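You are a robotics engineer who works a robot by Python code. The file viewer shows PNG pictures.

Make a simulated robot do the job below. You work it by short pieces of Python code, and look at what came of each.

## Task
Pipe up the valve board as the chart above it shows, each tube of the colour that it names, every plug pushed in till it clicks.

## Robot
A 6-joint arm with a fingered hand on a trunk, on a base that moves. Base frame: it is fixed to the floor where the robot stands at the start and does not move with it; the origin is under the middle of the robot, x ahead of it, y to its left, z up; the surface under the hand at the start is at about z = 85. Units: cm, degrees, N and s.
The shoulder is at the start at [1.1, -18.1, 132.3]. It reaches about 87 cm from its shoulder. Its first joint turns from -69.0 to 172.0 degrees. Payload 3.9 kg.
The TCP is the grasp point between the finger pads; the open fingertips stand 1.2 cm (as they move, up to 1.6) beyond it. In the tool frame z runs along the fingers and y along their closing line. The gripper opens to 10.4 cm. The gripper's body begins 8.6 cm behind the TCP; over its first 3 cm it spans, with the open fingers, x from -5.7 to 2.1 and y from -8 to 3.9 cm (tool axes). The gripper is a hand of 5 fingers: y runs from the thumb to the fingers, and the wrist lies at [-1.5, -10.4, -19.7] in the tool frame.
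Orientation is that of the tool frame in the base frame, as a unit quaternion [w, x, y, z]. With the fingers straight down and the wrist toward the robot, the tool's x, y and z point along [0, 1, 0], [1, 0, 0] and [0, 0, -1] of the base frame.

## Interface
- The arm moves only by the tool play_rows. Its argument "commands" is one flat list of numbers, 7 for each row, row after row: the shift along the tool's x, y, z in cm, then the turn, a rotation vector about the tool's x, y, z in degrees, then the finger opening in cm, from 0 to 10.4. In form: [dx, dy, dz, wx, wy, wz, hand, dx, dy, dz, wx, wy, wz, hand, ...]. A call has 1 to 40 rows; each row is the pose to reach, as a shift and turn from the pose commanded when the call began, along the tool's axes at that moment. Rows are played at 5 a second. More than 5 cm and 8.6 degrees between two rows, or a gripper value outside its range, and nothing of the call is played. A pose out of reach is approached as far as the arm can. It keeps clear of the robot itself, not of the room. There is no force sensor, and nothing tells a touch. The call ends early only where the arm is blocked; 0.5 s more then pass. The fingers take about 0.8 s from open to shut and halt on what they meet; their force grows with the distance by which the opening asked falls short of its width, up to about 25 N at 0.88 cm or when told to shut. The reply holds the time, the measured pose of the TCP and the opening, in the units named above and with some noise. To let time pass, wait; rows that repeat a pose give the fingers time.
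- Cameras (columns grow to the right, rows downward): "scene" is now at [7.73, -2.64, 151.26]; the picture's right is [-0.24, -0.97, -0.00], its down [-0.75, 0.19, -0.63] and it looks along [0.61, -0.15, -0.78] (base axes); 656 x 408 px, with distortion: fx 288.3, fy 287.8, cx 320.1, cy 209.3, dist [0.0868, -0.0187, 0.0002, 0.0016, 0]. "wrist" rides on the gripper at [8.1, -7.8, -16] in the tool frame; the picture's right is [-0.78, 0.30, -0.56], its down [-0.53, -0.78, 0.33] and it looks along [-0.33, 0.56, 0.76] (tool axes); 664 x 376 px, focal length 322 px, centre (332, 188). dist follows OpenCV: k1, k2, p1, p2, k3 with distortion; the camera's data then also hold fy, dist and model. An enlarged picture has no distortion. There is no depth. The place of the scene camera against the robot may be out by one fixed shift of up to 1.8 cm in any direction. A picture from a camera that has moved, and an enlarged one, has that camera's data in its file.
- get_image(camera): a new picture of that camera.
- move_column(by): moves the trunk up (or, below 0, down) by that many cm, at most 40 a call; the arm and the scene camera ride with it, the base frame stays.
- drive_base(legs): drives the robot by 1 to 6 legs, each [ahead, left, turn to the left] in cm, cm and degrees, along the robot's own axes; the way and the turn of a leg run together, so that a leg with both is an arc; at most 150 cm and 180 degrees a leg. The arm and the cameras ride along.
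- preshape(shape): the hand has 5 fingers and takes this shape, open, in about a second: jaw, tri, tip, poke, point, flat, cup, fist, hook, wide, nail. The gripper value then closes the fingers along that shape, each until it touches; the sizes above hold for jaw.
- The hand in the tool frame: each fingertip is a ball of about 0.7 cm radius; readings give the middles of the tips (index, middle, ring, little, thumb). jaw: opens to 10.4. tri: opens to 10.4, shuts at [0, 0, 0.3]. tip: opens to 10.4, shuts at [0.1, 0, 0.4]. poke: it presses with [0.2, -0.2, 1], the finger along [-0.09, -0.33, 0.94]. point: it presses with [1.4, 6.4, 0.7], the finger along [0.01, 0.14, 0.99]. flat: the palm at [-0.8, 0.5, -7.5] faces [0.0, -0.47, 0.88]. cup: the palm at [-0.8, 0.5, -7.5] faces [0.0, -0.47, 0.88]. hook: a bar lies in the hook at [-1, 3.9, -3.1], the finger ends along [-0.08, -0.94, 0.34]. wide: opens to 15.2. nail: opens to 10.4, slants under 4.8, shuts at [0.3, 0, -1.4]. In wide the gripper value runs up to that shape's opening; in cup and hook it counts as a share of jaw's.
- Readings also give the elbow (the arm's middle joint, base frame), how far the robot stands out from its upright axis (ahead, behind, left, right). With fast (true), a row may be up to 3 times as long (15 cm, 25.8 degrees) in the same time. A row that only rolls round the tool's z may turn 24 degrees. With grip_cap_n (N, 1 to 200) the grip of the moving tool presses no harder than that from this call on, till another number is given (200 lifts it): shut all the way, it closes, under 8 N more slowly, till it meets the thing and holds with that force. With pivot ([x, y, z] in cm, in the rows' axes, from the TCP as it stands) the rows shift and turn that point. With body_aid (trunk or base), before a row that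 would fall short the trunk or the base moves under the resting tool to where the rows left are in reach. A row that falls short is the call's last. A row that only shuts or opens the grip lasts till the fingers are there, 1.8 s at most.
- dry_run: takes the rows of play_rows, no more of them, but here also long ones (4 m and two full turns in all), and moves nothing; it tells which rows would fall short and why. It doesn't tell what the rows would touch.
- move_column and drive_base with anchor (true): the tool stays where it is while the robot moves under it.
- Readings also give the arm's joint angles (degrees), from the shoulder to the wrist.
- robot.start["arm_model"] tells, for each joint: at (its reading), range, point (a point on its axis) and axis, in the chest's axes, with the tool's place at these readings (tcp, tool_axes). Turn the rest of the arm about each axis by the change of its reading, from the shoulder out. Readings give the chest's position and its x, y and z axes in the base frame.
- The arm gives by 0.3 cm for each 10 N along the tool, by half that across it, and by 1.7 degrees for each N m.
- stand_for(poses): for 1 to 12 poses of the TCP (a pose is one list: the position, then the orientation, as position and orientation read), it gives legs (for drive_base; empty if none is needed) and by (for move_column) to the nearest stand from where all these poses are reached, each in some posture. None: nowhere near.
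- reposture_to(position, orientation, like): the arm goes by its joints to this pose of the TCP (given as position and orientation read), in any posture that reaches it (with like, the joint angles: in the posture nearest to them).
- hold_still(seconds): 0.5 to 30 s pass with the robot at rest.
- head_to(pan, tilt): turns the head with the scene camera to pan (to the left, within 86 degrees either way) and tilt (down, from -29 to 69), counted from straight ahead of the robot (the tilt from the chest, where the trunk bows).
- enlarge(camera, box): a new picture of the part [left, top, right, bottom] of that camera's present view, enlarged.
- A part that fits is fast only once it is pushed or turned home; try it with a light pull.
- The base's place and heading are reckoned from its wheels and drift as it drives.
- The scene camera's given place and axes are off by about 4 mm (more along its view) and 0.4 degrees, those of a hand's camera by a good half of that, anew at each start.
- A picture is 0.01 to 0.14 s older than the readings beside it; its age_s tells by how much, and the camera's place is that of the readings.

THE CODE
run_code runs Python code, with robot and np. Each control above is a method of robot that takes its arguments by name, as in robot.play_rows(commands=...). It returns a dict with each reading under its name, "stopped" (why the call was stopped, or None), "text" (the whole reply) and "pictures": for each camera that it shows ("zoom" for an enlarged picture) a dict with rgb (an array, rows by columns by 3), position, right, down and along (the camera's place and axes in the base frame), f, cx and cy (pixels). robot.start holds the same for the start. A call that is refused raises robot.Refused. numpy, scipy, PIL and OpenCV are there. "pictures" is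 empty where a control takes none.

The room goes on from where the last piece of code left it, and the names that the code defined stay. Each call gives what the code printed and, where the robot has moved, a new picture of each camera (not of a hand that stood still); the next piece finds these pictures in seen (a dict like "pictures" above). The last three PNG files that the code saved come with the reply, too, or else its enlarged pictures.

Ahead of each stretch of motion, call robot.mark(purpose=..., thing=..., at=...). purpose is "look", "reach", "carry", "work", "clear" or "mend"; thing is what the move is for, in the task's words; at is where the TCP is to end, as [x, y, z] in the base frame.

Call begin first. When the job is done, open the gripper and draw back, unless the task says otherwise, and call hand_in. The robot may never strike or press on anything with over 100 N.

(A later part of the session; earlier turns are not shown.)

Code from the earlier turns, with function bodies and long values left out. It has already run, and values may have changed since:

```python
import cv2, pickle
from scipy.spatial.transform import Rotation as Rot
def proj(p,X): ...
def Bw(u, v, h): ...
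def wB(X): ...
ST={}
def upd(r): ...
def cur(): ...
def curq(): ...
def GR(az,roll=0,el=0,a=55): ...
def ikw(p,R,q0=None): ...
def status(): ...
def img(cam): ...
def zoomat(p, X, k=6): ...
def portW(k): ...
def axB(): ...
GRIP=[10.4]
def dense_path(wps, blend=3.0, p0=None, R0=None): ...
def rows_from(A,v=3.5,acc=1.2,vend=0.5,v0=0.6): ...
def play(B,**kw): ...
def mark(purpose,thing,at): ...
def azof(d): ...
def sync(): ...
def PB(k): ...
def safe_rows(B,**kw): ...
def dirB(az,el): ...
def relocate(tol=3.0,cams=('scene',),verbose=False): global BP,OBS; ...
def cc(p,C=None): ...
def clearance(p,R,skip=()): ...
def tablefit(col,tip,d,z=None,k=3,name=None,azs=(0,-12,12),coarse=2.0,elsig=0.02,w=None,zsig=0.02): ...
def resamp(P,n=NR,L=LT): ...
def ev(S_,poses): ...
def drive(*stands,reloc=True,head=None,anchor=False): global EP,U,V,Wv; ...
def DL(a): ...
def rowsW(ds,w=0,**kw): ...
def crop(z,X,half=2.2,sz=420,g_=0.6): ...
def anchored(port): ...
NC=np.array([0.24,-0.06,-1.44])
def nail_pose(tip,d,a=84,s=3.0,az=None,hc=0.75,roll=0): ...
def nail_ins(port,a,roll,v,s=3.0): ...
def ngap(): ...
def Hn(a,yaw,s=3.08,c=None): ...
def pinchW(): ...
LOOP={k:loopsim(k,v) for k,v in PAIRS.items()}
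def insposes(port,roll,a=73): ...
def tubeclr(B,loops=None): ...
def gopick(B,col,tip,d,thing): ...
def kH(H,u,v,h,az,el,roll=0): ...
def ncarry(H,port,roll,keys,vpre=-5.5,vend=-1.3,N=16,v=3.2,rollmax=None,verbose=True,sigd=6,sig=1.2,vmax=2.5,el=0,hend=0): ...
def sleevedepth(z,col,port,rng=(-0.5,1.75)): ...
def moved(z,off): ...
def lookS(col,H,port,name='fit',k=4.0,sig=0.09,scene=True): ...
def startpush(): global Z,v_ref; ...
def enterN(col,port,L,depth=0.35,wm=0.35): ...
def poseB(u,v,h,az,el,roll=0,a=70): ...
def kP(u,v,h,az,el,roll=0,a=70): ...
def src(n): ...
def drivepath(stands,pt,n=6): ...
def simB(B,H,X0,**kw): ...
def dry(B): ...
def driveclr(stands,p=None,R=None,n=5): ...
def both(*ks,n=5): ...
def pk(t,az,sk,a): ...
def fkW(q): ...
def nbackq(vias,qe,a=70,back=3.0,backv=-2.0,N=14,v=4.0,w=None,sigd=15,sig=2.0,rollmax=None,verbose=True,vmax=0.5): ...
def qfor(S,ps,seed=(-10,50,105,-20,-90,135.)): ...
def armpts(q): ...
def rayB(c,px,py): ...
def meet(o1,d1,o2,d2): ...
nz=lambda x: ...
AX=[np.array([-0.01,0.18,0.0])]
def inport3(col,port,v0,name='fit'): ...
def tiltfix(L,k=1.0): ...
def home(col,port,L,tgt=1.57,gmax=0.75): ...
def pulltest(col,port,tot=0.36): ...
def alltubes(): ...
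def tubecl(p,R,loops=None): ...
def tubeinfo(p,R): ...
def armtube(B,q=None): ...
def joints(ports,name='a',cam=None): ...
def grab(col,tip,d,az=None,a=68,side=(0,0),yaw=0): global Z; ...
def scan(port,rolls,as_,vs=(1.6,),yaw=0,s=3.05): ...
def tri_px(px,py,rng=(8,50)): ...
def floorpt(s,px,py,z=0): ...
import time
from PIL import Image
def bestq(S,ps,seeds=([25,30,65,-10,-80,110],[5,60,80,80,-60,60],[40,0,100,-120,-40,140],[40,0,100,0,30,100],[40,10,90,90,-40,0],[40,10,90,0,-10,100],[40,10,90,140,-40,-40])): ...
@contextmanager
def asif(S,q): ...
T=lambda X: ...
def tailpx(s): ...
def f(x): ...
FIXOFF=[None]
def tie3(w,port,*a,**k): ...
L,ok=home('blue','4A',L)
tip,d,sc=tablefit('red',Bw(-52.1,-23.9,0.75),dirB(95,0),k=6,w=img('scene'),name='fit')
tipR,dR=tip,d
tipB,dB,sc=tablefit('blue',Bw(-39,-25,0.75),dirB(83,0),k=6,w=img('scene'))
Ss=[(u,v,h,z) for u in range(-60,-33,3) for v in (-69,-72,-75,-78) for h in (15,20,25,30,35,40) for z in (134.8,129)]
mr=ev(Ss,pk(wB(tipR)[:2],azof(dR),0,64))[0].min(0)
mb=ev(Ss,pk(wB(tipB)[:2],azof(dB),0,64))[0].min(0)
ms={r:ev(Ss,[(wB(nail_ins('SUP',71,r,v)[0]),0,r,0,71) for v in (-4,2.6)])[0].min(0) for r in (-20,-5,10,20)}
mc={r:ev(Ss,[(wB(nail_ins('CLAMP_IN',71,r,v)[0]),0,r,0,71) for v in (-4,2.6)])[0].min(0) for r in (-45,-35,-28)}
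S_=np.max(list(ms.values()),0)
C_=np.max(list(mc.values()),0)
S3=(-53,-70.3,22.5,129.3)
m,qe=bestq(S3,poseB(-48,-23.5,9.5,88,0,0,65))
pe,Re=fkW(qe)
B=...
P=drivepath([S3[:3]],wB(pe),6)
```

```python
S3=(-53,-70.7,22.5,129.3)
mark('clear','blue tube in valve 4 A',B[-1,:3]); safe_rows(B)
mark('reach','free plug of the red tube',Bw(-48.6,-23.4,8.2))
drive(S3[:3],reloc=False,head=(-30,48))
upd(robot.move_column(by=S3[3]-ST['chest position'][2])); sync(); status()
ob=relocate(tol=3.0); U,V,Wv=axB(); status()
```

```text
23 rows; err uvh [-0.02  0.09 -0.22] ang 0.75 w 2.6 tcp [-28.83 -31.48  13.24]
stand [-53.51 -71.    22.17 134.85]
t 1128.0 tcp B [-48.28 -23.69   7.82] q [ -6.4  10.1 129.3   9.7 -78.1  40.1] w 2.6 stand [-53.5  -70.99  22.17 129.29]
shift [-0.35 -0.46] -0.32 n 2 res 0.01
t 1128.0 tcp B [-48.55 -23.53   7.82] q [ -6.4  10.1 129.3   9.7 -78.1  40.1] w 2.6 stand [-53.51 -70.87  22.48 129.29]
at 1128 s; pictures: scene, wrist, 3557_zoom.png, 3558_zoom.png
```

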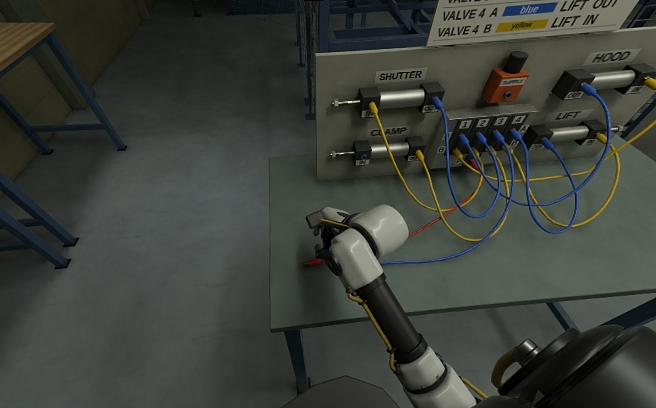

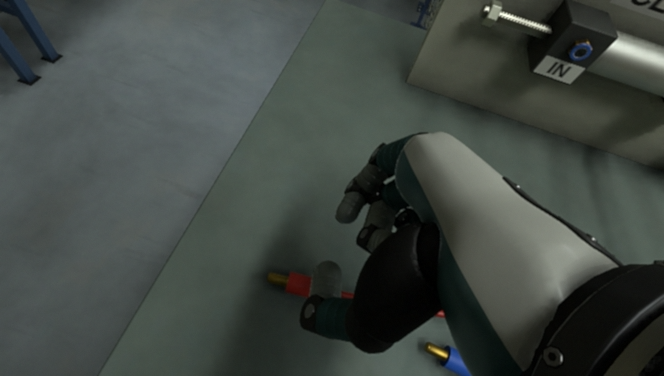

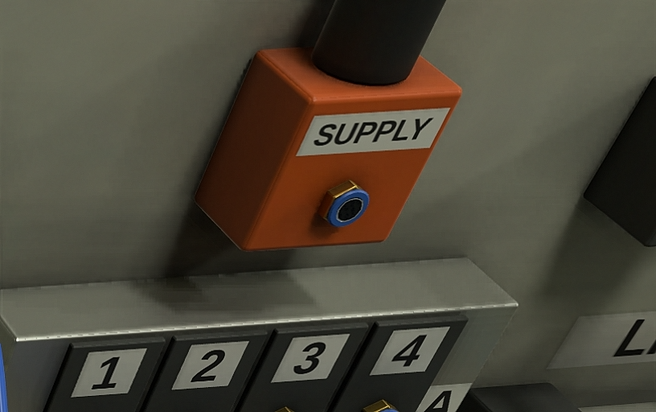

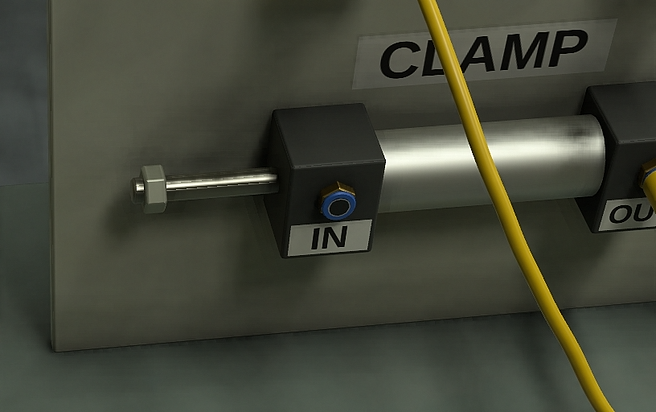

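```python
tip,d=Bw(-51.96,-24.18,0.75),dirB(96,0)
try:
    t_,d_,sc=tablefit('red',tip,d,k=5,name='fit0')
    if np.linalg.norm(t_-tip)<0.8: tip=t_
except Exception as e: print(e)
d=dirB(96,0)
pg,Rg=nail_pose(tip,d,a=64,az=96,hc=2.8); B=rows_from(dense_path([(pg,Rg,GRIP[0])],blend=0),v=3,vend=0.4); B[:,7]=GRIP[0]; print(dry(B))
tip,d,sc=gopick(B,'red',tip,d,'free plug of the red tube')
```

```text
plug [-51.9  -24.35   0.77] az 94.9 el 0.5 score 0.77
ok
5 rows; err uvh [ 0.01 -0.17 -0.05] ang 0.27 w 2.6 tcp [-49.32 -24.18   1.35]
plug [-52.02 -24.38   0.77] az 95.4 el 0.0 score 0.84
at 1129 s; pictures: scene, wrist, fit0.png, fit.png
```

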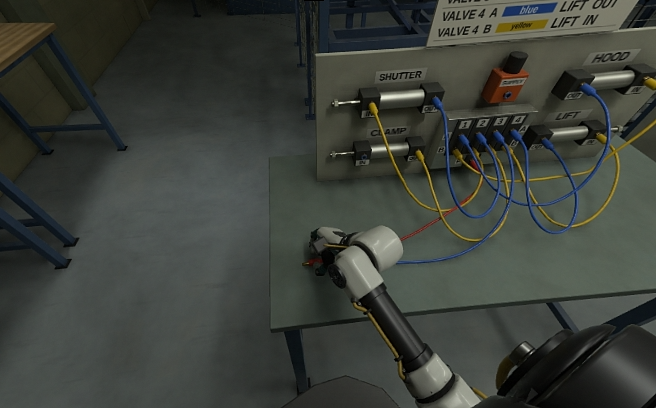

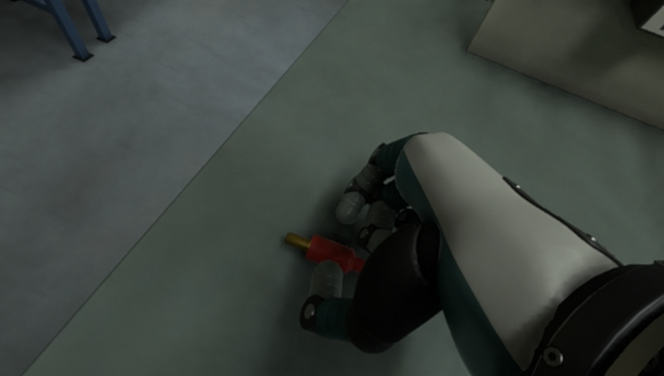

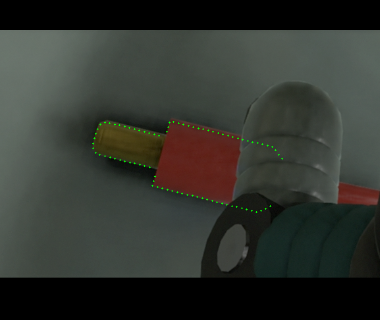

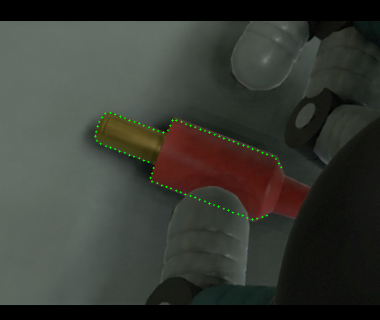

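```python
mark('reach','free plug of the red tube',cur()[0]-[0,0,2.2])
H=grab('red',tip,d,az=95.5,a=64); status()
```

```text
1131.9 [ 2.54 -0.17 -1.43 -1.5   0.41  0.31] 1.1 hc 0.72
1132.7 [ 2.52 -0.14 -1.45 -1.52  0.31  0.3 ] 0.97 hc 0.71
1133.9 [ 2.52 -0.14 -1.45 -1.52  0.31  0.3 ] 0.98 hc 2.47
t 1133.9 s 3.05 a 66.0 yaw -3.0 pts 63 face 0.5 73 gap 2.52
t 1133.9 tcp B [-49.38 -24.07   1.07] q [ -9.8  11.6 120.   17.8 -65.3  31.2] w 0.98 stand [-53.51 -70.88  22.48 129.31]
at 1134 s; pictures: scene, wrist, a.png, fit.png
```

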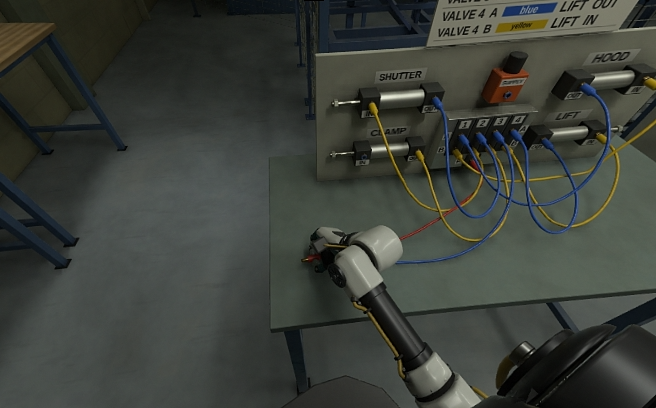

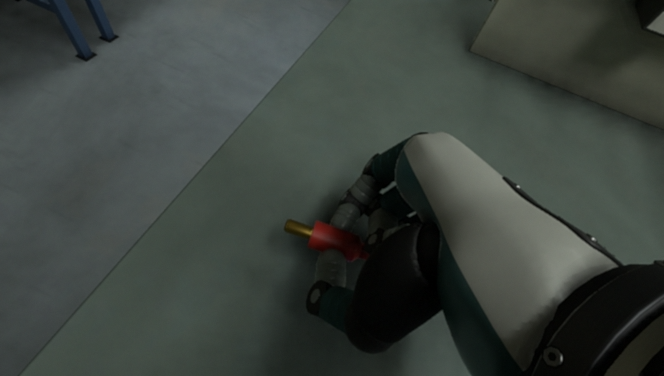

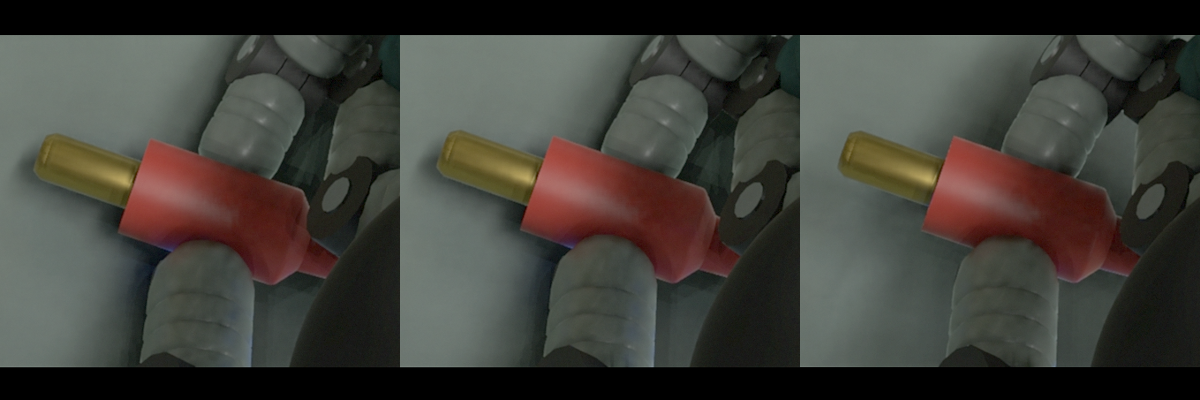

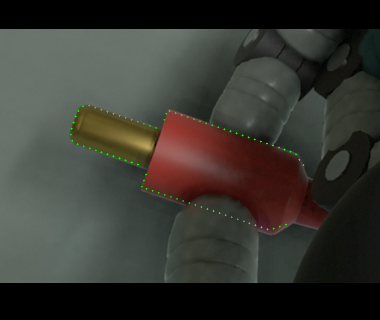

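```python
Hm=Hn(71,-3,3.03,c=H[0]-3.05*H[1])
B,A=ncarry(Hm,'SUP',5,[kH(Hm,-48,-25,12,92,18),kH(Hm,-37,-24,25,75,28),kH(Hm,-21,-20,34,45,24),kH(Hm,-6,-12,32,14,10,5)],vpre=-4,vend=-1.3,hend=0.3,rollmax=(-20,30),vmax=3.5,sigd=8,sig=1.2,N=20)
print(dry(B)); print(tubeclr(B)); print(armtube(B)); print([clearance(b[:3],Rot.from_quat(b[3:7]).as_matrix(),skip=('table','portSUP'))[0] for b in B[-12:]])
K=np.array([-15,-17,5.]); print([round(float(np.linalg.norm(wB(b[:3]+Rot.from_quat(b[3:7]).apply(Hm[0]))-K)),1) for b in B])
```

```text
[-49. -24.   1.] az 99 el 7 roll 0 [-10.  12. 120.  18. -65.  31.] det -0.65
[-47. -24.   7.] az 97 el 12 roll 15 [ -4.  31. 125.  40. -81.  50.] det -0.5
[-44. -24.  13.] az 92 el 6 roll 26 [  3.  44. 128.  54. -94.  64.] det -0.35
[-40. -22.  17.] az 81 el -1 roll 23 [   8.   49.  129.   51. -102.   74.] det -0.26
[-34. -17.  20.] az 57 el -2 roll 5 [   6.   46.  130.   23. -104.   84.] det -0.22
[-26. -16.  25.] az 29 el 12 roll -16 [  -0.   41.  130.  -16. -103.  101.] det -0.24
[-21. -19.  30.] az 17 el 33 roll -24 [  -7.   41.  129.  -41. -103.  120.] det -0.28
[-17. -17.  30.] az 13 el 39 roll -25 [  -9.   47.  122.  -42. -104.  133.] det -0.32
[-11. -13.  29.] az 5 el 29 roll -27 [  -3.   56.  109.  -26. -104.  132.] det -0.34
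[ -3. -10.  28.] az -3 el 11 roll -21 [   9.   63.   95.   -3. -103.  118.] det -0.33
[-0. -7. 26.] az 0 el 0 roll 5 [ 26.  66.  75.  25. -97. 100.] det -0.39
39 {'margin': 11.1, 'maxstep': 8.7, 'arm_clear': 17.2, 'q': array([ 41.,  56.,  62.,  10., -94.,  90.])} (4.3, 'chart', 'cam') tubes 0.2
ok
[13.8, 12.4, 11.0, 10.2, 9.6, 8.3, 6.6, 5.6, 5.0, 3.9, 2.2, 0.8, 0.7, 0.2, 1.2, 2.1, 3.5, 4.2, 5.2, 6.3, 7.1, 8.1, 9.2, 10.3, 9.7, 7.2, 5.4, 4.8, 5.7, 7.1, 8.1, 9.1, 10.1, 10.9, 10.7, 10.2, 9.8, 9.6, 9.5]
[14.8, 13.4, 12.0, 11.3, 11.7, 12.8, 14.4, 15.6, 16.6, 17.4, 18.0, 18.6, 19.2, 19.7, 20.2, 20.4, 20.5, 20.5, 20.5, 20.4, 20.4, 20.3, 20.2, 19.7, 17.4, 14.5, 12.0, 10.2, 9.5, 9.8, 10.4, 10.3, 10.7, 11.3, 12.3, 13.2, 13.3, 12.7, 12.5]
[(8.2, 'portSHUT_OUT', 1), (7.7, 'portSHUT_OUT', 1), (8.1, 'portSHUT_OUT', 1), (8.9, 'portSHUT_OUT', 1), (9.4, 'portSHUT_OUT', 2), (9.2, 'supply', 0), (8.5, 'chart', 'cam'), (7.7, 'chart', 'cam'), (7.2, 'chart', 'cam'), (6.1, 'chart', 'cam'), (4.9, 'chart', 'cam'), (4.3, 'chart', 'cam')]
[37.4, 36.8, 36.1, 35.3, 34.3, 33.0, 31.7, 30.6, 29.7, 28.9, 28.1, 27.4, 26.7, 26.2, 25.7, 25.3, 25.1, 25.0, 25.1, 25.5, 26.0, 26.7, 27.6, 28.6, 28.7, 27.9, 27.5, 27.6, 28.1, 28.6, 29.0, 29.3, 29.5, 29.6, 29.8, 29.9, 30.2, 30.7, 31.0]
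at 1134 s; pictures: scene, wrist
```

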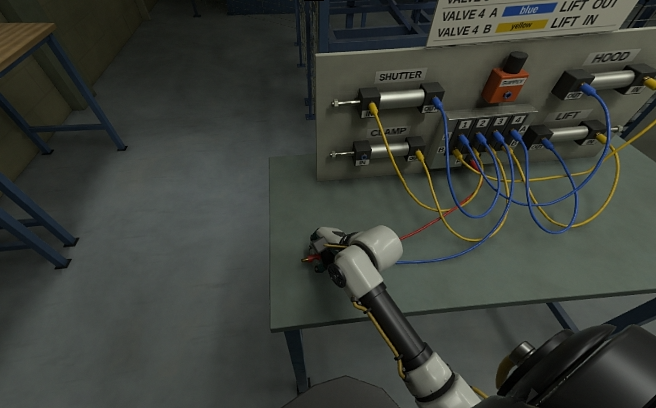

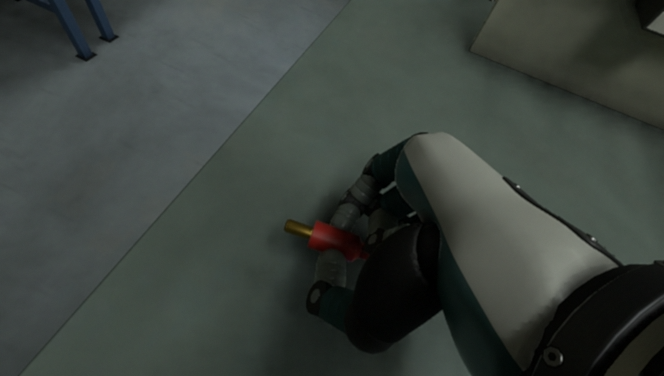

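```python
K=np.array([-15,-17,5.])
for keys in ([(-48,-21,13,85,15),(-45,-17,26,55,22),(-32,-15,33,22,22),(-15,-14,33,3,15)],
             [(-48,-22,13,80,15),(-45,-18,25,45,25),(-33,-17,32,10,30),(-15,-15,33,-5,20)]):
    B,A=ncarry(Hm,'SUP',0,[kH(Hm,*k) for k in keys],vpre=-4,vend=-1.3,hend=0.3,rollmax=(-30,30),vmax=3.5,sigd=12,sig=0.7,N=22)
    print(dry(B)); print(tubeclr(B)); print(min(armtube(B)))
    print([round(float(np.linalg.norm(wB(b[:3]+Rot.from_quat(b[3:7]).apply(Hm[0]))-K))) for b in B])
```

```text
[-49. -24.   1.] az 99 el 7 roll 0 [-10.  12. 120.  18. -65.  31.] det -0.65
[-47. -22.   7.] az 88 el 1 roll 1 [ -3.   9. 126.   5. -82.  40.] det -0.56
[-45. -20.  13.] az 72 el 0 roll 1 [  6.   5. 128.  -9. -95.  47.] det -0.52
[-44. -18.  19.] az 57 el 4 roll -1 [  14.    1.  129.  -21. -102.   55.] det -0.52
[-41. -17.  24.] az 42 el 11 roll -6 [  19.    1.  129.  -33. -103.   63.] det -0.52
[-36. -17.  28.] az 27 el 17 roll -11 [  19.    5.  128.  -44. -103.   74.] det -0.5
[-30. -17.  31.] az 18 el 24 roll -18 [  16.   14.  127.  -49. -101.   87.] det -0.5
[-23. -17.  31.] az 12 el 26 roll -26 [   9.   27.  121.  -51. -102.  100.] det -0.52
[-17. -16.  31.] az 10 el 27 roll -33 [   3.   40.  115.  -47. -104.  112.] det -0.51
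[-11. -13.  29.] az 6 el 20 roll -34 [   3.   50.  106.  -34. -104.  116.] det -0.49
[ -5. -10.  28.] az 0 el 7 roll -25 [  11.   58.   95.  -11. -103.  109.] det -0.44
[-0. -7. 26.] az 0 el 0 roll 0 [ 25.  64.  76.  19. -97. 100.] det -0.42
33 {'margin': 11.1, 'maxstep': 8.5, 'arm_clear': 17.1, 'q': array([ 39.,  55.,  64.,   6., -94.,  91.])} (4.3, 'chart', 'cam') tubes 4.6
ok
[14.7, 15.1, 14.2, 12.7, 11.5, 10.9, 10.7, 9.9, 8.9, 8.3, 8.0, 7.5, 7.3, 7.7, 8.5, 9.3, 9.1, 8.7, 8.6, 8.9, 7.0, 5.4, 4.6, 5.2, 6.2, 7.1, 8.2, 9.4, 10.6, 10.3, 10.0, 9.7, 9.6]
8.5
[37, 37, 36, 35, 35, 34, 35, 35, 35, 36, 35, 35, 34, 33, 33, 33, 32, 31, 29, 29, 28, 28, 27, 27, 27, 28, 28, 29, 29, 30, 30, 31, 31]
[-49. -24.   1.] az 99 el 7 roll 0 [-10.  12. 120.  18. -65.  31.] det -0.65
[-47. -23.   7.] az 86 el 1 roll 3 [ -3.   8. 127.   3. -85.  41.] det -0.56
[-45. -21.  13.] az 68 el 0 roll 4 [  6.   4. 129. -10. -99.  51.] det -0.52
[-44. -19.  19.] az 52 el 6 roll 1 [  13.    1.  129.  -21. -103.   60.] det -0.52
[-40. -18.  24.] az 36 el 14 roll -3 [  17.    1.  129.  -35. -103.   70.] det -0.51
[-35. -18.  27.] az 18 el 23 roll -7 [  18.    2.  129.  -49. -103.   82.] det -0.5
[-29. -18.  30.] az 7 el 30 roll -13 [  15.   10.  125.  -56. -102.   95.] det -0.53
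[-23. -18.  30.] az 5 el 33 roll -23 [   9.   24.  119.  -58. -103.  108.] det -0.59
[-17. -17.  30.] az 7 el 32 roll -32 [   2.   38.  113.  -53. -104.  118.] det -0.58
[-11. -13.  29.] az 4 el 24 roll -34 [   2.   48.  105.  -38. -104.  119.] det -0.54
[ -5. -10.  27.] az -1 el 9 roll -25 [  11.   57.   95.  -13. -103.  111.] det -0.47
[-0. -7. 26.] az 0 el 0 roll 0 [ 25.  64.  76.  19. -97. 100.] det -0.42
35 {'margin': 11.1, 'maxstep': 8.7, 'arm_clear': 17.4, 'q': array([ 39.,  55.,  64.,   6., -94.,  91.])} (4.3, 'chart', 'cam') tubes 4.6
ok
[14.8, 15.3, 14.6, 13.3, 12.4, 11.7, 11.4, 10.7, 9.5, 8.5, 7.8, 7.6, 7.3, 7.5, 8.1, 9.0, 9.7, 9.6, 9.2, 8.6, 8.8, 8.4, 6.5, 5.0, 4.6, 5.4, 6.2, 7.0, 8.2, 9.4, 10.5, 10.3, 10.0, 9.7, 9.6]
7.8
[37, 37, 36, 35, 35, 34, 34, 35, 35, 35, 35, 34, 33, 33, 33, 33, 32, 31, 30, 29, 29, 28, 28, 27, 27, 27, 27, 28, 28, 29, 29, 30, 30, 31, 31]
at 1134 s; pictures: scene, wrist
```

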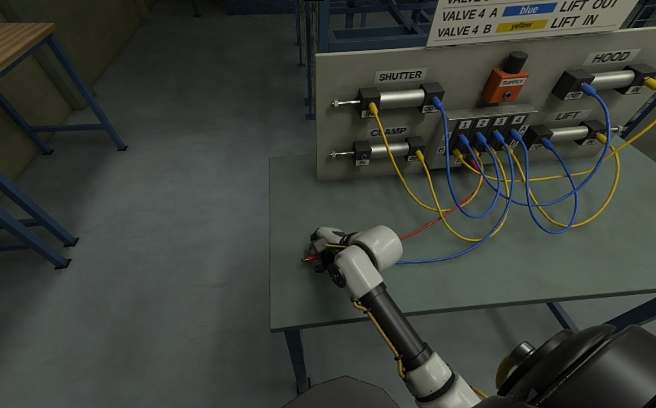

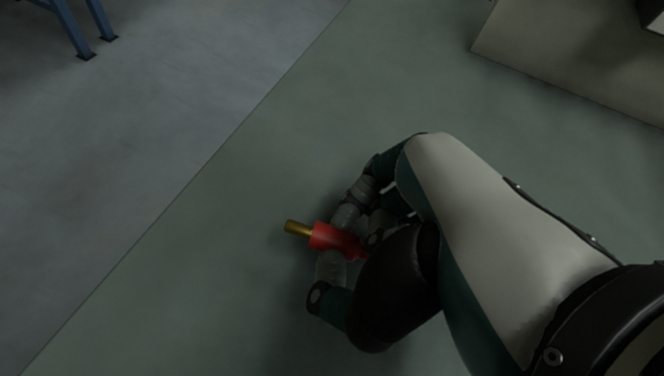

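```python
keys=[(-48,-21.5,13,85,15),(-44,-17.5,25,55,24),(-31,-16,32,22,26),(-15,-15,33,3,18)]
B,A=ncarry(Hm,'SUP',-10,[kH(Hm,*k) for k in keys],vpre=-4,vend=-1.5,hend=0.3,rollmax=(-30,30),vmax=3.5,sigd=12,sig=0.7,N=22,verbose=False)
p,R=cur(); t0=wB(p+R@H[0])
X0=resamp([t0,(-44,-23.3,1.5),(-36,-22,0.4),(-28,-20.5,1),(-20,-18,3),(-13,-15,5),(-6,-11,5.5),(-1,-5.5,7),(0,-2,7.2),(0,1.6,7.2)]); print(X0[-1])
X0[-3:]=anchored('P'); out=simB(B,Hm,X0,fixtail=anchored('P'))
for X in out[::2]+[out[-1]]: print(X[::4].round(0).astype(int).tolist())
for k in ('3B','2A','2B'): print(k,LOOP[k][::3].round(0).astype(int).tolist())
```

```text
33 {'margin': 11.1, 'maxstep': 7.4, 'arm_clear': 17.4, 'q': array([ 35.,  53.,  67.,  -4., -92.,  92.])} (4.5, 'chart', 'cam') tubes 4.8
[-0.08  3.51  7.19]
[[-51, -23, 5], [-43, -23, 5], [-36, -23, 2], [-28, -23, 1], [-20, -22, 1], [-12, -18, 2], [-6, -14, 4], [-1, -8, 6], [0, 0, 7]]
[[-48, -20, 14], [-40, -22, 14], [-33, -23, 9], [-27, -22, 5], [-20, -21, 1], [-12, -18, 1], [-6, -14, 3], [-1, -8, 6], [0, 0, 7]]
[[-44, -16, 23], [-38, -21, 21], [-32, -23, 16], [-27, -23, 11], [-20, -22, 6], [-13, -19, 4], [-6, -14, 5], [-1, -8, 6], [0, 0, 7]]
[[-37, -16, 28], [-34, -22, 25], [-29, -25, 19], [-24, -25, 13], [-18, -23, 8], [-12, -20, 5], [-6, -15, 5], [-1, -8, 6], [0, 0, 7]]
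[[-28, -16, 32], [-26, -22, 28], [-24, -26, 21], [-21, -26, 14], [-16, -25, 8], [-10, -21, 4], [-4, -15, 4], [-1, -8, 6], [0, 0, 7]]
[[-17, -14, 33], [-16, -21, 28], [-15, -25, 21], [-14, -27, 14], [-11, -26, 7], [-6, -22, 2], [-2, -15, 3], [0, -8, 6], [0, 0, 7]]
[[-7, -8, 30], [-7, -16, 27], [-7, -22, 22], [-8, -26, 15], [-7, -27, 7], [-4, -22, 2], [-1, -15, 2], [0, -8, 6], [0, 0, 7]]
[[-1, -4, 28], [-1, -12, 27], [-1, -19, 23], [-2, -24, 17], [-2, -27, 9], [-2, -23, 3], [-1, -15, 2], [0, -8, 6], [0, 0, 7]]
[[0, -2, 27], [0, -10, 27], [0, -17, 23], [0, -23, 17], [0, -26, 10], [0, -23, 3], [0, -15, 2], [0, -8, 6], [0, 0, 7]]
[[0, -2, 27], [0, -10, 27], [0, -17, 23], [0, -23, 17], [0, -26, 10], [0, -23, 3], [0, -15, 2], [0, -8, 6], [0, 0, 7]]
3B [[2, 2, 12], [2, -4, 12], [3, -10, 10], [2, -15, 6], [0, -19, 3], [-5, -22, 1], [-11, -22, 1], [-15, -19, 3], [-17, -15, 7], [-18, -10, 10], [-17, -4, 12], [-17, 2, 13]]
2A [[-2, 2, 16], [-2, -4, 16], [-2, -10, 14], [-4, -14, 10], [-7, -18, 7], [-13, -20, 7], [-17, -19, 10], [-19, -17, 15], [-19, -14, 20], [-18, -10, 25], [-18, -4, 27], [-17, 2, 27]]
2B [[-2, 2, 12], [-2, -4, 12], [-4, -10, 10], [-7, -14, 8], [-12, -17, 7], [-18, -18, 9], [-23, -17, 12], [-26, -16, 17], [-29, -13, 21], [-32, -9, 25], [-32, -4, 27], [-32, 2, 27]]
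at 1134 s; pictures: none, as the robot has not moved
```

```python
B=rows_from(A,v=2.8,vend=0.3,v0=0.7,acc=0.8); B[:,7]=0; print(len(B),dry(B))
mark('carry','red tube to SUPPLY',B[-1,:3]); safe_rows(B,grip_cap_n=20); status()
L=lookS('red',Hm,'SUP')
```

```text
37 ok
37 rows; err uvh [ 0.17 -0.1   0.2 ] ang 0.4 w 0.91 tcp [ 0.42 -4.42 25.85]
t 1142.6 tcp B [ 0.42 -4.42 25.85] q [ 33.9  53.6  69.   -4.  -93.5  92.5] w 0.91 stand [-53.52 -70.87  22.48 129.38]
t 1142.6 s 3.07 a 72.6 yaw -0.8 pts [60, 0] REL [ 0.03 -1.25  0.18] az -2.2 el 1.9 gap 2.5 
   mono [ 0.03 -1.25  0.18] face 5.3 73 (sil 9.6 ) axoff [-0.    0.09  0.02] off [-0.14  0.2  -0.07] [('SUP', 0.88, 0.2)]
at 1144 s; pictures: scene, wrist, fit.png
```

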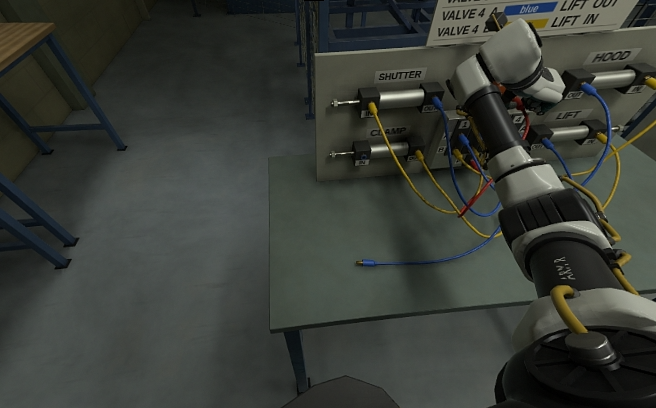

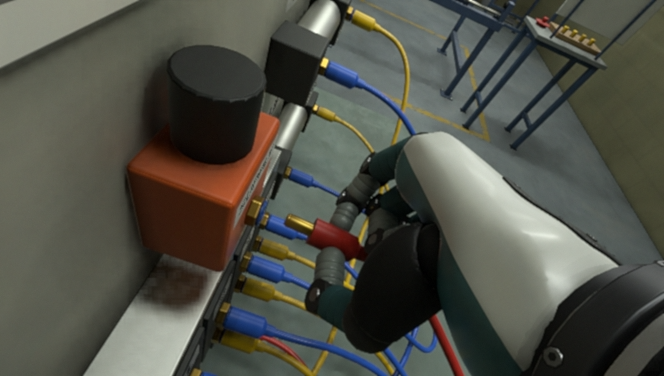

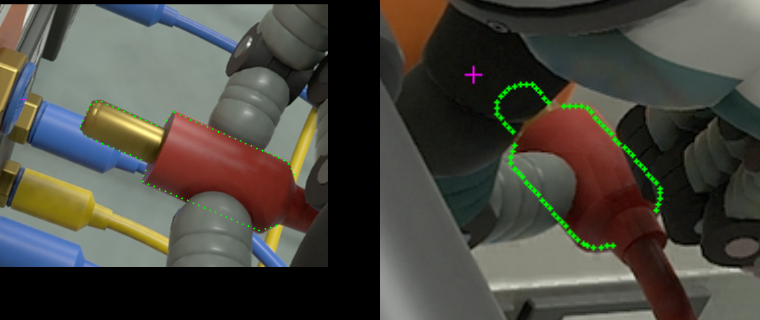

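```python
def ringview(port,offs,name='a',r=(0.42,0.78)):
    w=sync(); z=zoomat(w,portW(port)-0.5*V,6); im=cv2.resize(z['rgb'],None,fx=2,fy=2,interpolation=cv2.INTER_CUBIC)
    for o,c_ in zip(offs,[(0,255,0),(255,0,255)]):
        for r_ in r:
            for t in np.linspace(0,2*np.pi,40):
                x=proj(cc(z),portW(port)-o+r_*(np.cos(t)*U+np.sin(t)*Wv))*2; cv2.circle(im,(int(x[0]),int(x[1])),1,c_,-1)
    Image.fromarray(im).save('/tmp/'+name+'.png'); print(wB(w['position'])-PB(port))
ringview('SUP',[L['off'],np.zeros(3)])
```

```text
[-10.27  -1.57  14.82]
at 1148 s; pictures: a.png
```

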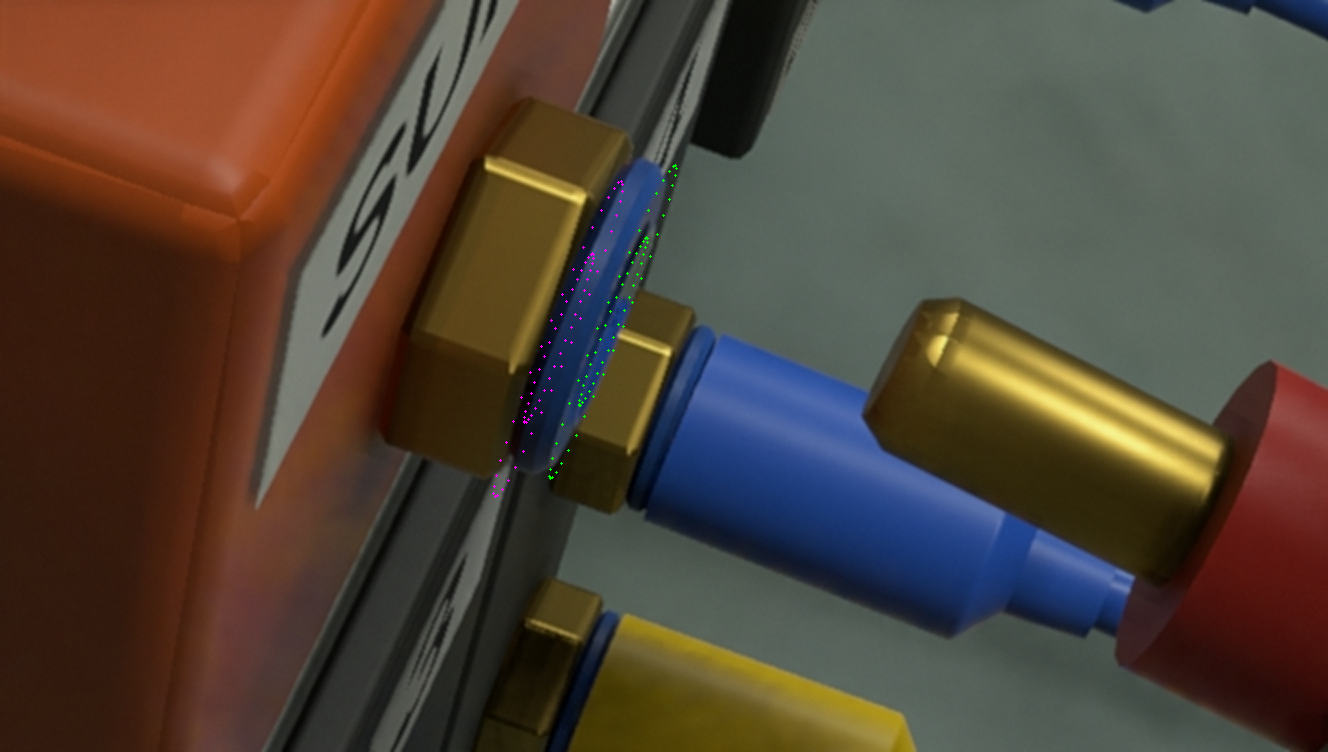

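```python
FIXOFF[0]=(-0.14,0.16,-0.07)
L=lookS('red',L['H'],'SUP'); AX[0]=np.array([0,0.09,0.02])
assert abs(azof(L['d']))<7 and abs(L['d'][2])<0.12
mark('work','red plug into SUPPLY',cur()[0]+2.8*V)
L,ok=enterN('red','SUP',L,depth=0.42); print(ok)
```

```text
t 1142.6 s 3.08 a 79.6 yaw 0.3 pts [68, 13] REL [-0.   -1.31  0.58] az -2.0 el 8.9 gap 2.5 
   mono [ 0.04 -1.31  0.52] face 11.1 73 (sil 8.9 ) axoff [ 0.    0.08 -0.01] off [-0.14  0.16 -0.07] []
Traceback (most recent call last):
  File "code567", line 3, in <module>
    assert abs(azof(L['d']))<7 and abs(L['d'][2])<0.12
           ^^^^^^^^^^^^^^^^^^^^^^^^^^^^^^^^^^^^^^^^^^^
AssertionError
at 1152 s; pictures: fit.png
```

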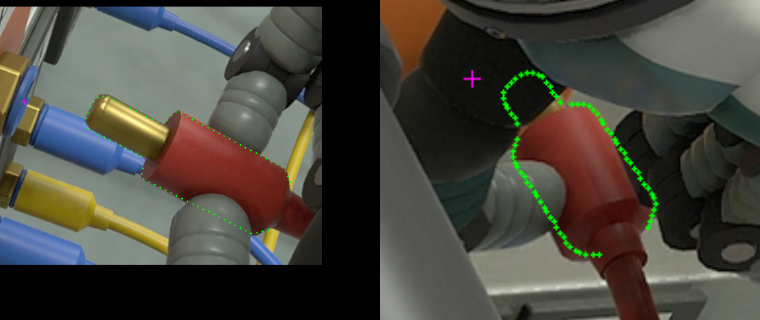

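```python
def creepH(H,deg):
    C=pinchW()[1]; Ry=Rot.from_euler('y',deg,degrees=True); return (C+Ry.apply(H[0]-C),Ry.apply(H[1]))
def aimrows(L,port,ah,dcreep,depth=0.36,roll=-10):
    Hp=creepH(L['H'],dcreep); R2=GR(0,roll,0,ah); dw=R2@Hp[1]; R2=Rot.from_euler('z',-azof(dw)*0.7,degrees=True).as_matrix()@R2; dw=R2@Hp[1]
    ps=[portW(port)-L['off']+v*V-R2@Hp[0] for v in (-0.6,-0.25,0.08,depth)]
    return ps,R2,np.degrees(np.arcsin(dw[2]))
p,R=cur(); qq=curq()
for ah in (75,76,77,78,79):
    ps,R2,el=aimrows(L,'SUP',ah,7); print(ah,round(el,1),clearance(ps[-1],R2,skip=('portSUP',))[0],ikw(ps[-1],R2,qq)[0].round(0))
AH=max([ah for ah in (74,75,76,77,78,79) if clearance(*(lambda r:(r[0][-1],r[1]))(aimrows(L,'SUP',ah,7)),skip=('portSUP',))[0][0]>=0.6]); print('AH',AH)
Hg=creepH(L['H'],4)
t0=time.time(); L=lookS('red',Hg,'SUP',scene=False,name=None); t1=time.time()
a_now=np.degrees(np.arctan2(L['H'][1][0],L['H'][1][2])); dc=float(np.clip((a_now-79.6)/6.0,0.0,1.1)*(min(t1-t0,4)+0.6)); print('compute',t1-t0,'creep allowance',dc)
ps,R2,el=aimrows(L,'SUP',min(AH,a_now+dc),dc); print('el at entry',el)
if el<15 and L['good'][0]>35:
    p,R=cur(); mark('work','red plug into SUPPLY',ps[-1]); Q=Rot.from_matrix(R2).as_quat(); Rm=(Rot.from_matrix(R)*Rot.from_rotvec(0.6*Rot.from_matrix(R.T@R2).as_rotvec())).as_quat()
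    B=np.array([np.r_[p+0.6*(ps[0]-p),Rm,0]]+[np.r_[x,Q,0] for x in ps]); play(B,grip_cap_n=22)
    startpush(); w=sync(); z=moved(zoomat(w,portW('SUP')-0.8*V,5),L['off']); print(sleevedepth(z,'red','SUP'),wB(pinchW()[0]+L['off'])-PB('SUP'),ngap()); Image.fromarray(crop(z,portW('SUP')-0.8*V,half=2.2,sz=500)).save('a.png')
```

```text
75 11.5 (1.8, 'chart', 'cam') [ 44.  49.  56. -11. -88.  85.]
76 10.5 (1.5, 'chart', 'cam') [ 46.  48.  54. -12. -88.  83.]
77 9.5 (1.2, 'chart', 'cam') [ 47.  48.  53. -13. -89.  82.]
78 8.5 (0.9, 'chart', 'cam') [ 48.  48.  52. -14. -89.  81.]
79 7.5 (0.6, 'chart', 'cam') [ 49.  47.  50. -15. -89.  80.]
AH 79
t 1142.6 s 3.06 a 81.4 yaw 2.8 pts [62] REL [ 0.12 -1.34  0.62] az -4.1 el 11.1 gap 2.5 
   mono [ 0.12 -1.34  0.62] face 11.6 71 (sil 9.1 ) axoff [-0.01  0.08  0.05] off [-0.14  0.16 -0.07] []
compute 13.494237422943115 creep allowance 1.3455272162963499
el at entry 4.131578431154657
5 rows; err uvh [ 0.16 -0.28  0.03] ang 0.42 w 0.88 tcp [ 0.58 -3.23 25.49]
(0.09, 0.92) [-0.17 -2.98 -0.31] [ 2.27 -0.15 -1.35 -1.61  0.38  0.22]
at 1158 s; pictures: scene, wrist, a.png
```

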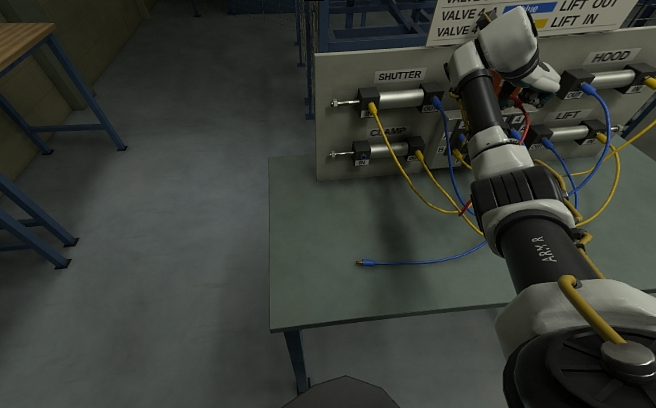

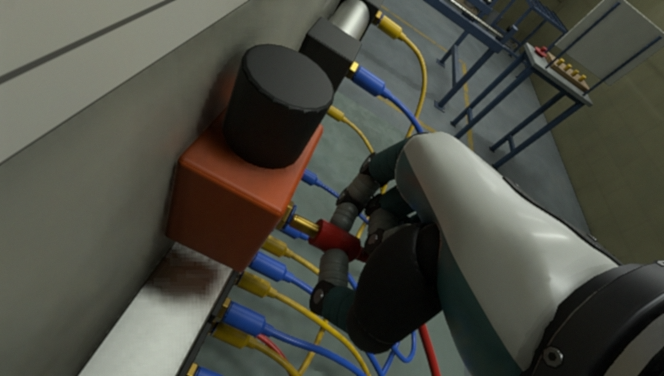

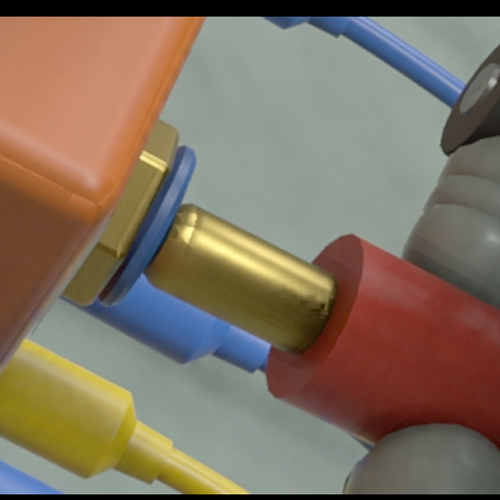

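```python
L=lookS('red',creepH(L['H'],2),'SUP')
ringview('SUP',[L['off'],np.zeros(3)],name='b')
s=img('scene'); z=zoomat(s,portW('SUP')-1.5*V,6); Image.fromarray(cv2.resize(z['rgb'],None,fx=1.6,fy=1.6,interpolation=cv2.INTER_CUBIC)).save('/tmp/c.png')
```

```text
t 1157.3 s 2.97 a 85.5 yaw -2.4 pts [55, 12] REL [-0.27 -0.13  0.14] az 4.9 el 5.8 gap 2.27 
   mono [-0.23 -0.09  0.09] face 18.3 63 (sil 24.2 ) axoff [ 0.01  0.14 -0.01] off [-0.14  0.16 -0.07] []
[-10.31   1.36  14.13]
at 1164 s; pictures: fit.png, b.png, c.png
```

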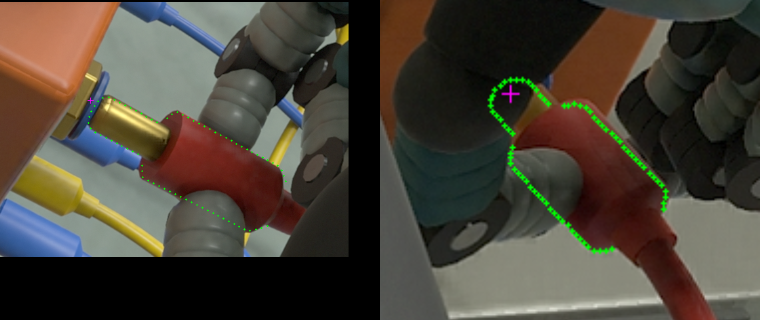

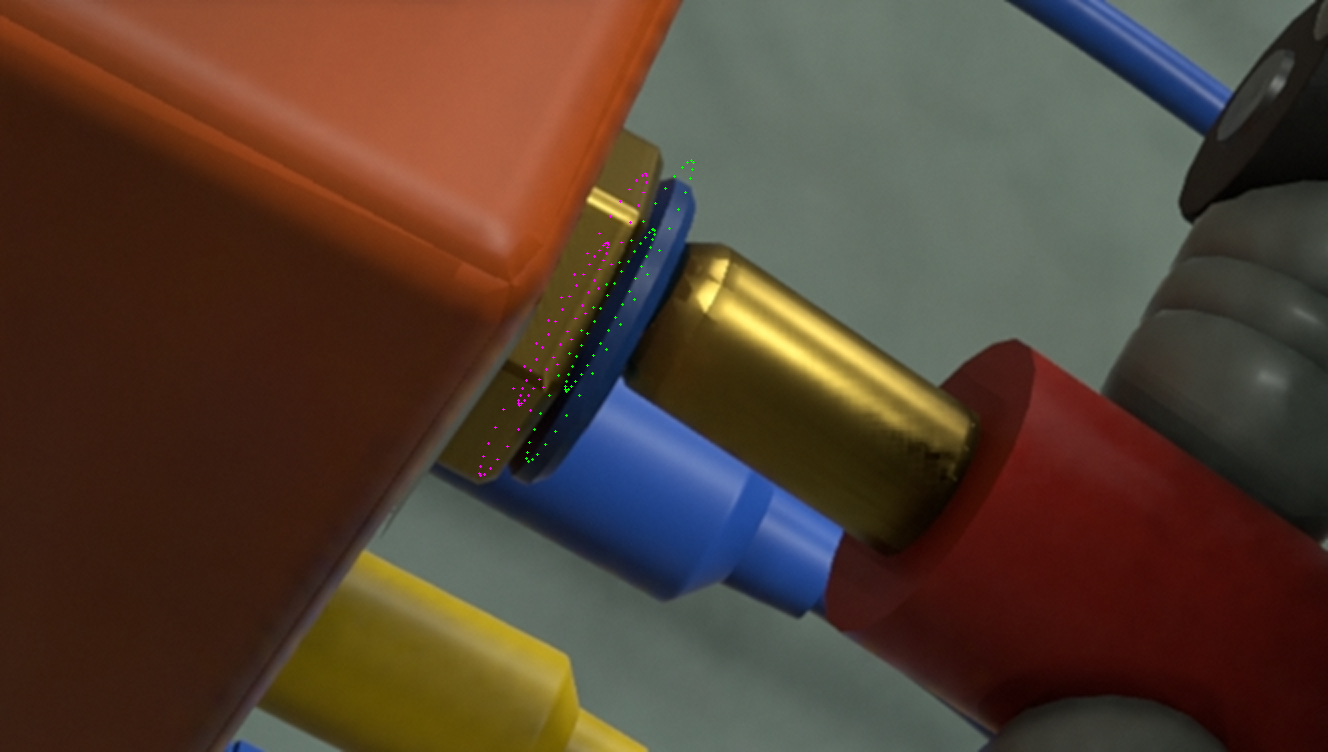

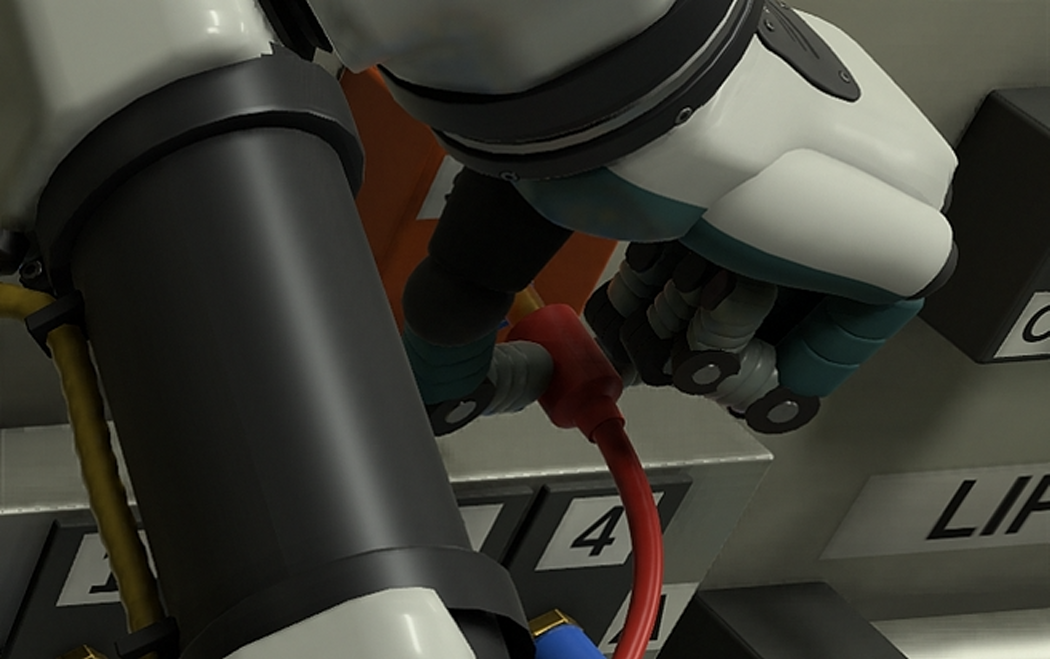

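```python
mark('mend','red plug at SUPPLY',cur()[0]-0.4*V)
rowsW([(0,-0.35,0),(0,-0.62,0)],grip_cap_n=22)
FIXOFF[0]=None
L=lookS('red',creepH(L['H'],3),'SUP')
ringview('SUP',[L['off'],np.zeros(3)],name='b')
```

```text
t 1164.9 s 2.99 a 87.5 yaw 5.1 pts [62, 24] REL [ 0.21 -0.56  0.29] az -2.3 el 9.2 gap 2.35 
   mono [ 0.21 -0.56  0.3 ] face 16.5 50 (sil 15.2 ) axoff [-0.02  0.23 -0.01] off [0. 0. 0.] []
[-10.31   1.02  14.12]
at 1167 s; pictures: scene, wrist, fit.png, b.png
```

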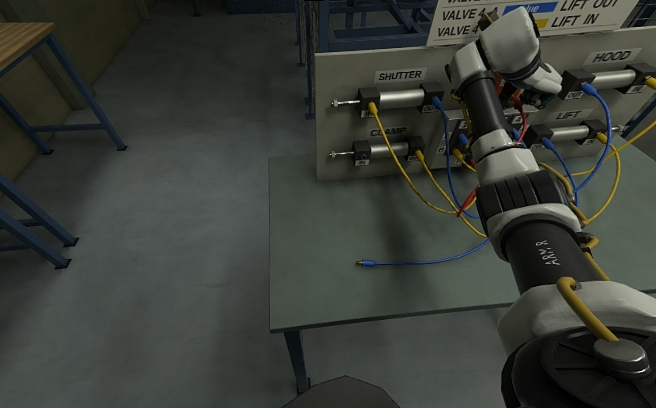

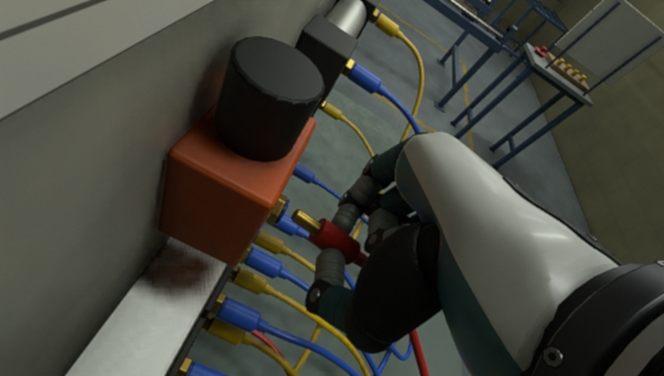

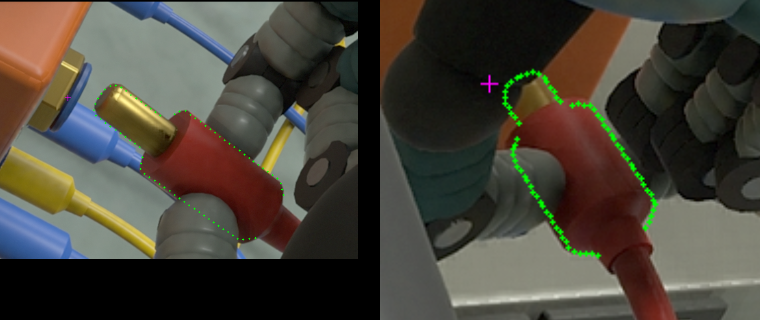

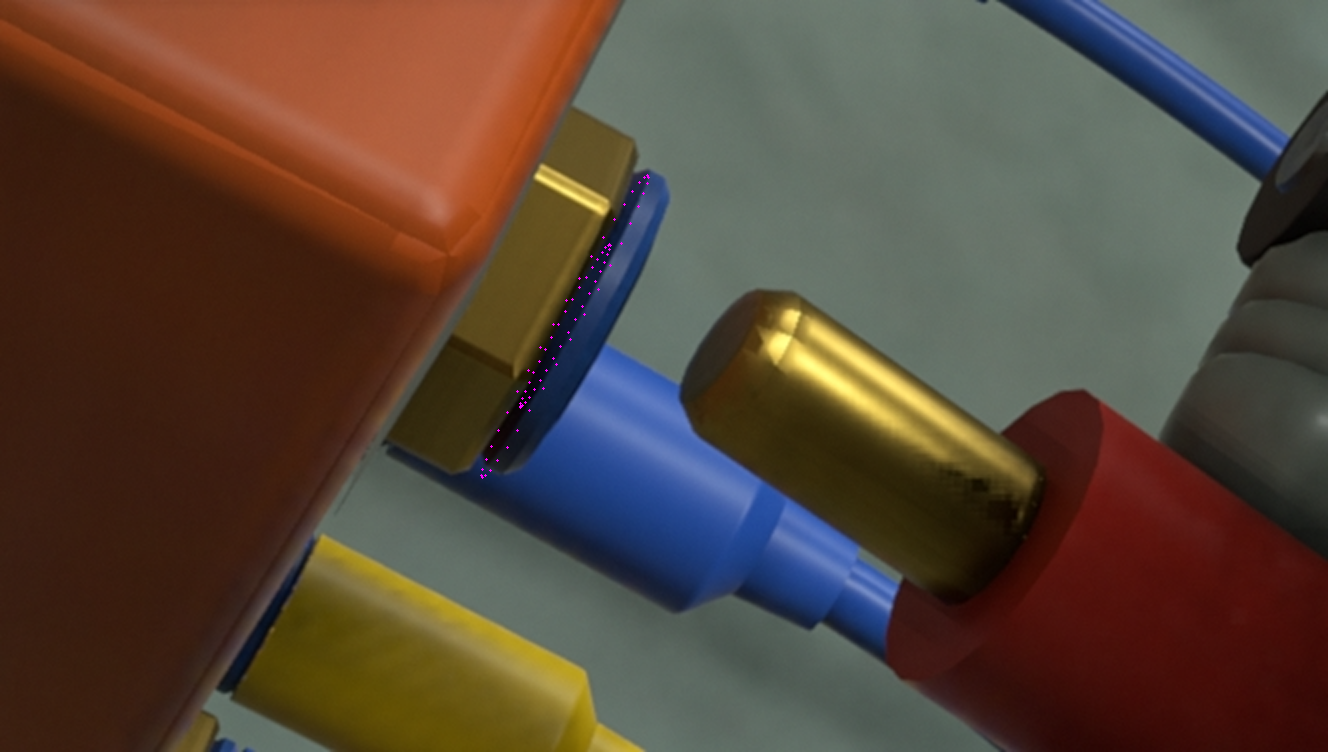

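```python
FIXOFF[0]=(-0.04,0.13,-0.02)
L=lookS('red',creepH(L['H'],4),'SUP'); print(ngap(),wB(pinchW()[0]+L['off'])-PB('SUP'))
z=L['views'][0]; s=img('scene'); Image.fromarray(cv2.resize(zoomat(s,portW('SUP')-8*V-10*Wv,3)['rgb'],None,fx=1.8,fy=1.8,interpolation=cv2.INTER_CUBIC)).save('/tmp/c.png')
```

```text
t 1164.9 s 2.96 a 90.4 yaw 1.2 pts [63, 20] REL [-0.17 -0.48  0.52] az 2.1 el 11.4 gap 2.35 
   mono [-0.08 -0.5   0.39] face 21.1 55 (sil 19.6 ) axoff [-0.    0.14 -0.16] off [-0.04  0.13 -0.02] []
[ 2.35 -0.24 -1.41 -1.42  0.33  0.4 ] [-0.17 -3.35 -0.24]
at 1172 s; pictures: fit.png, c.png
```

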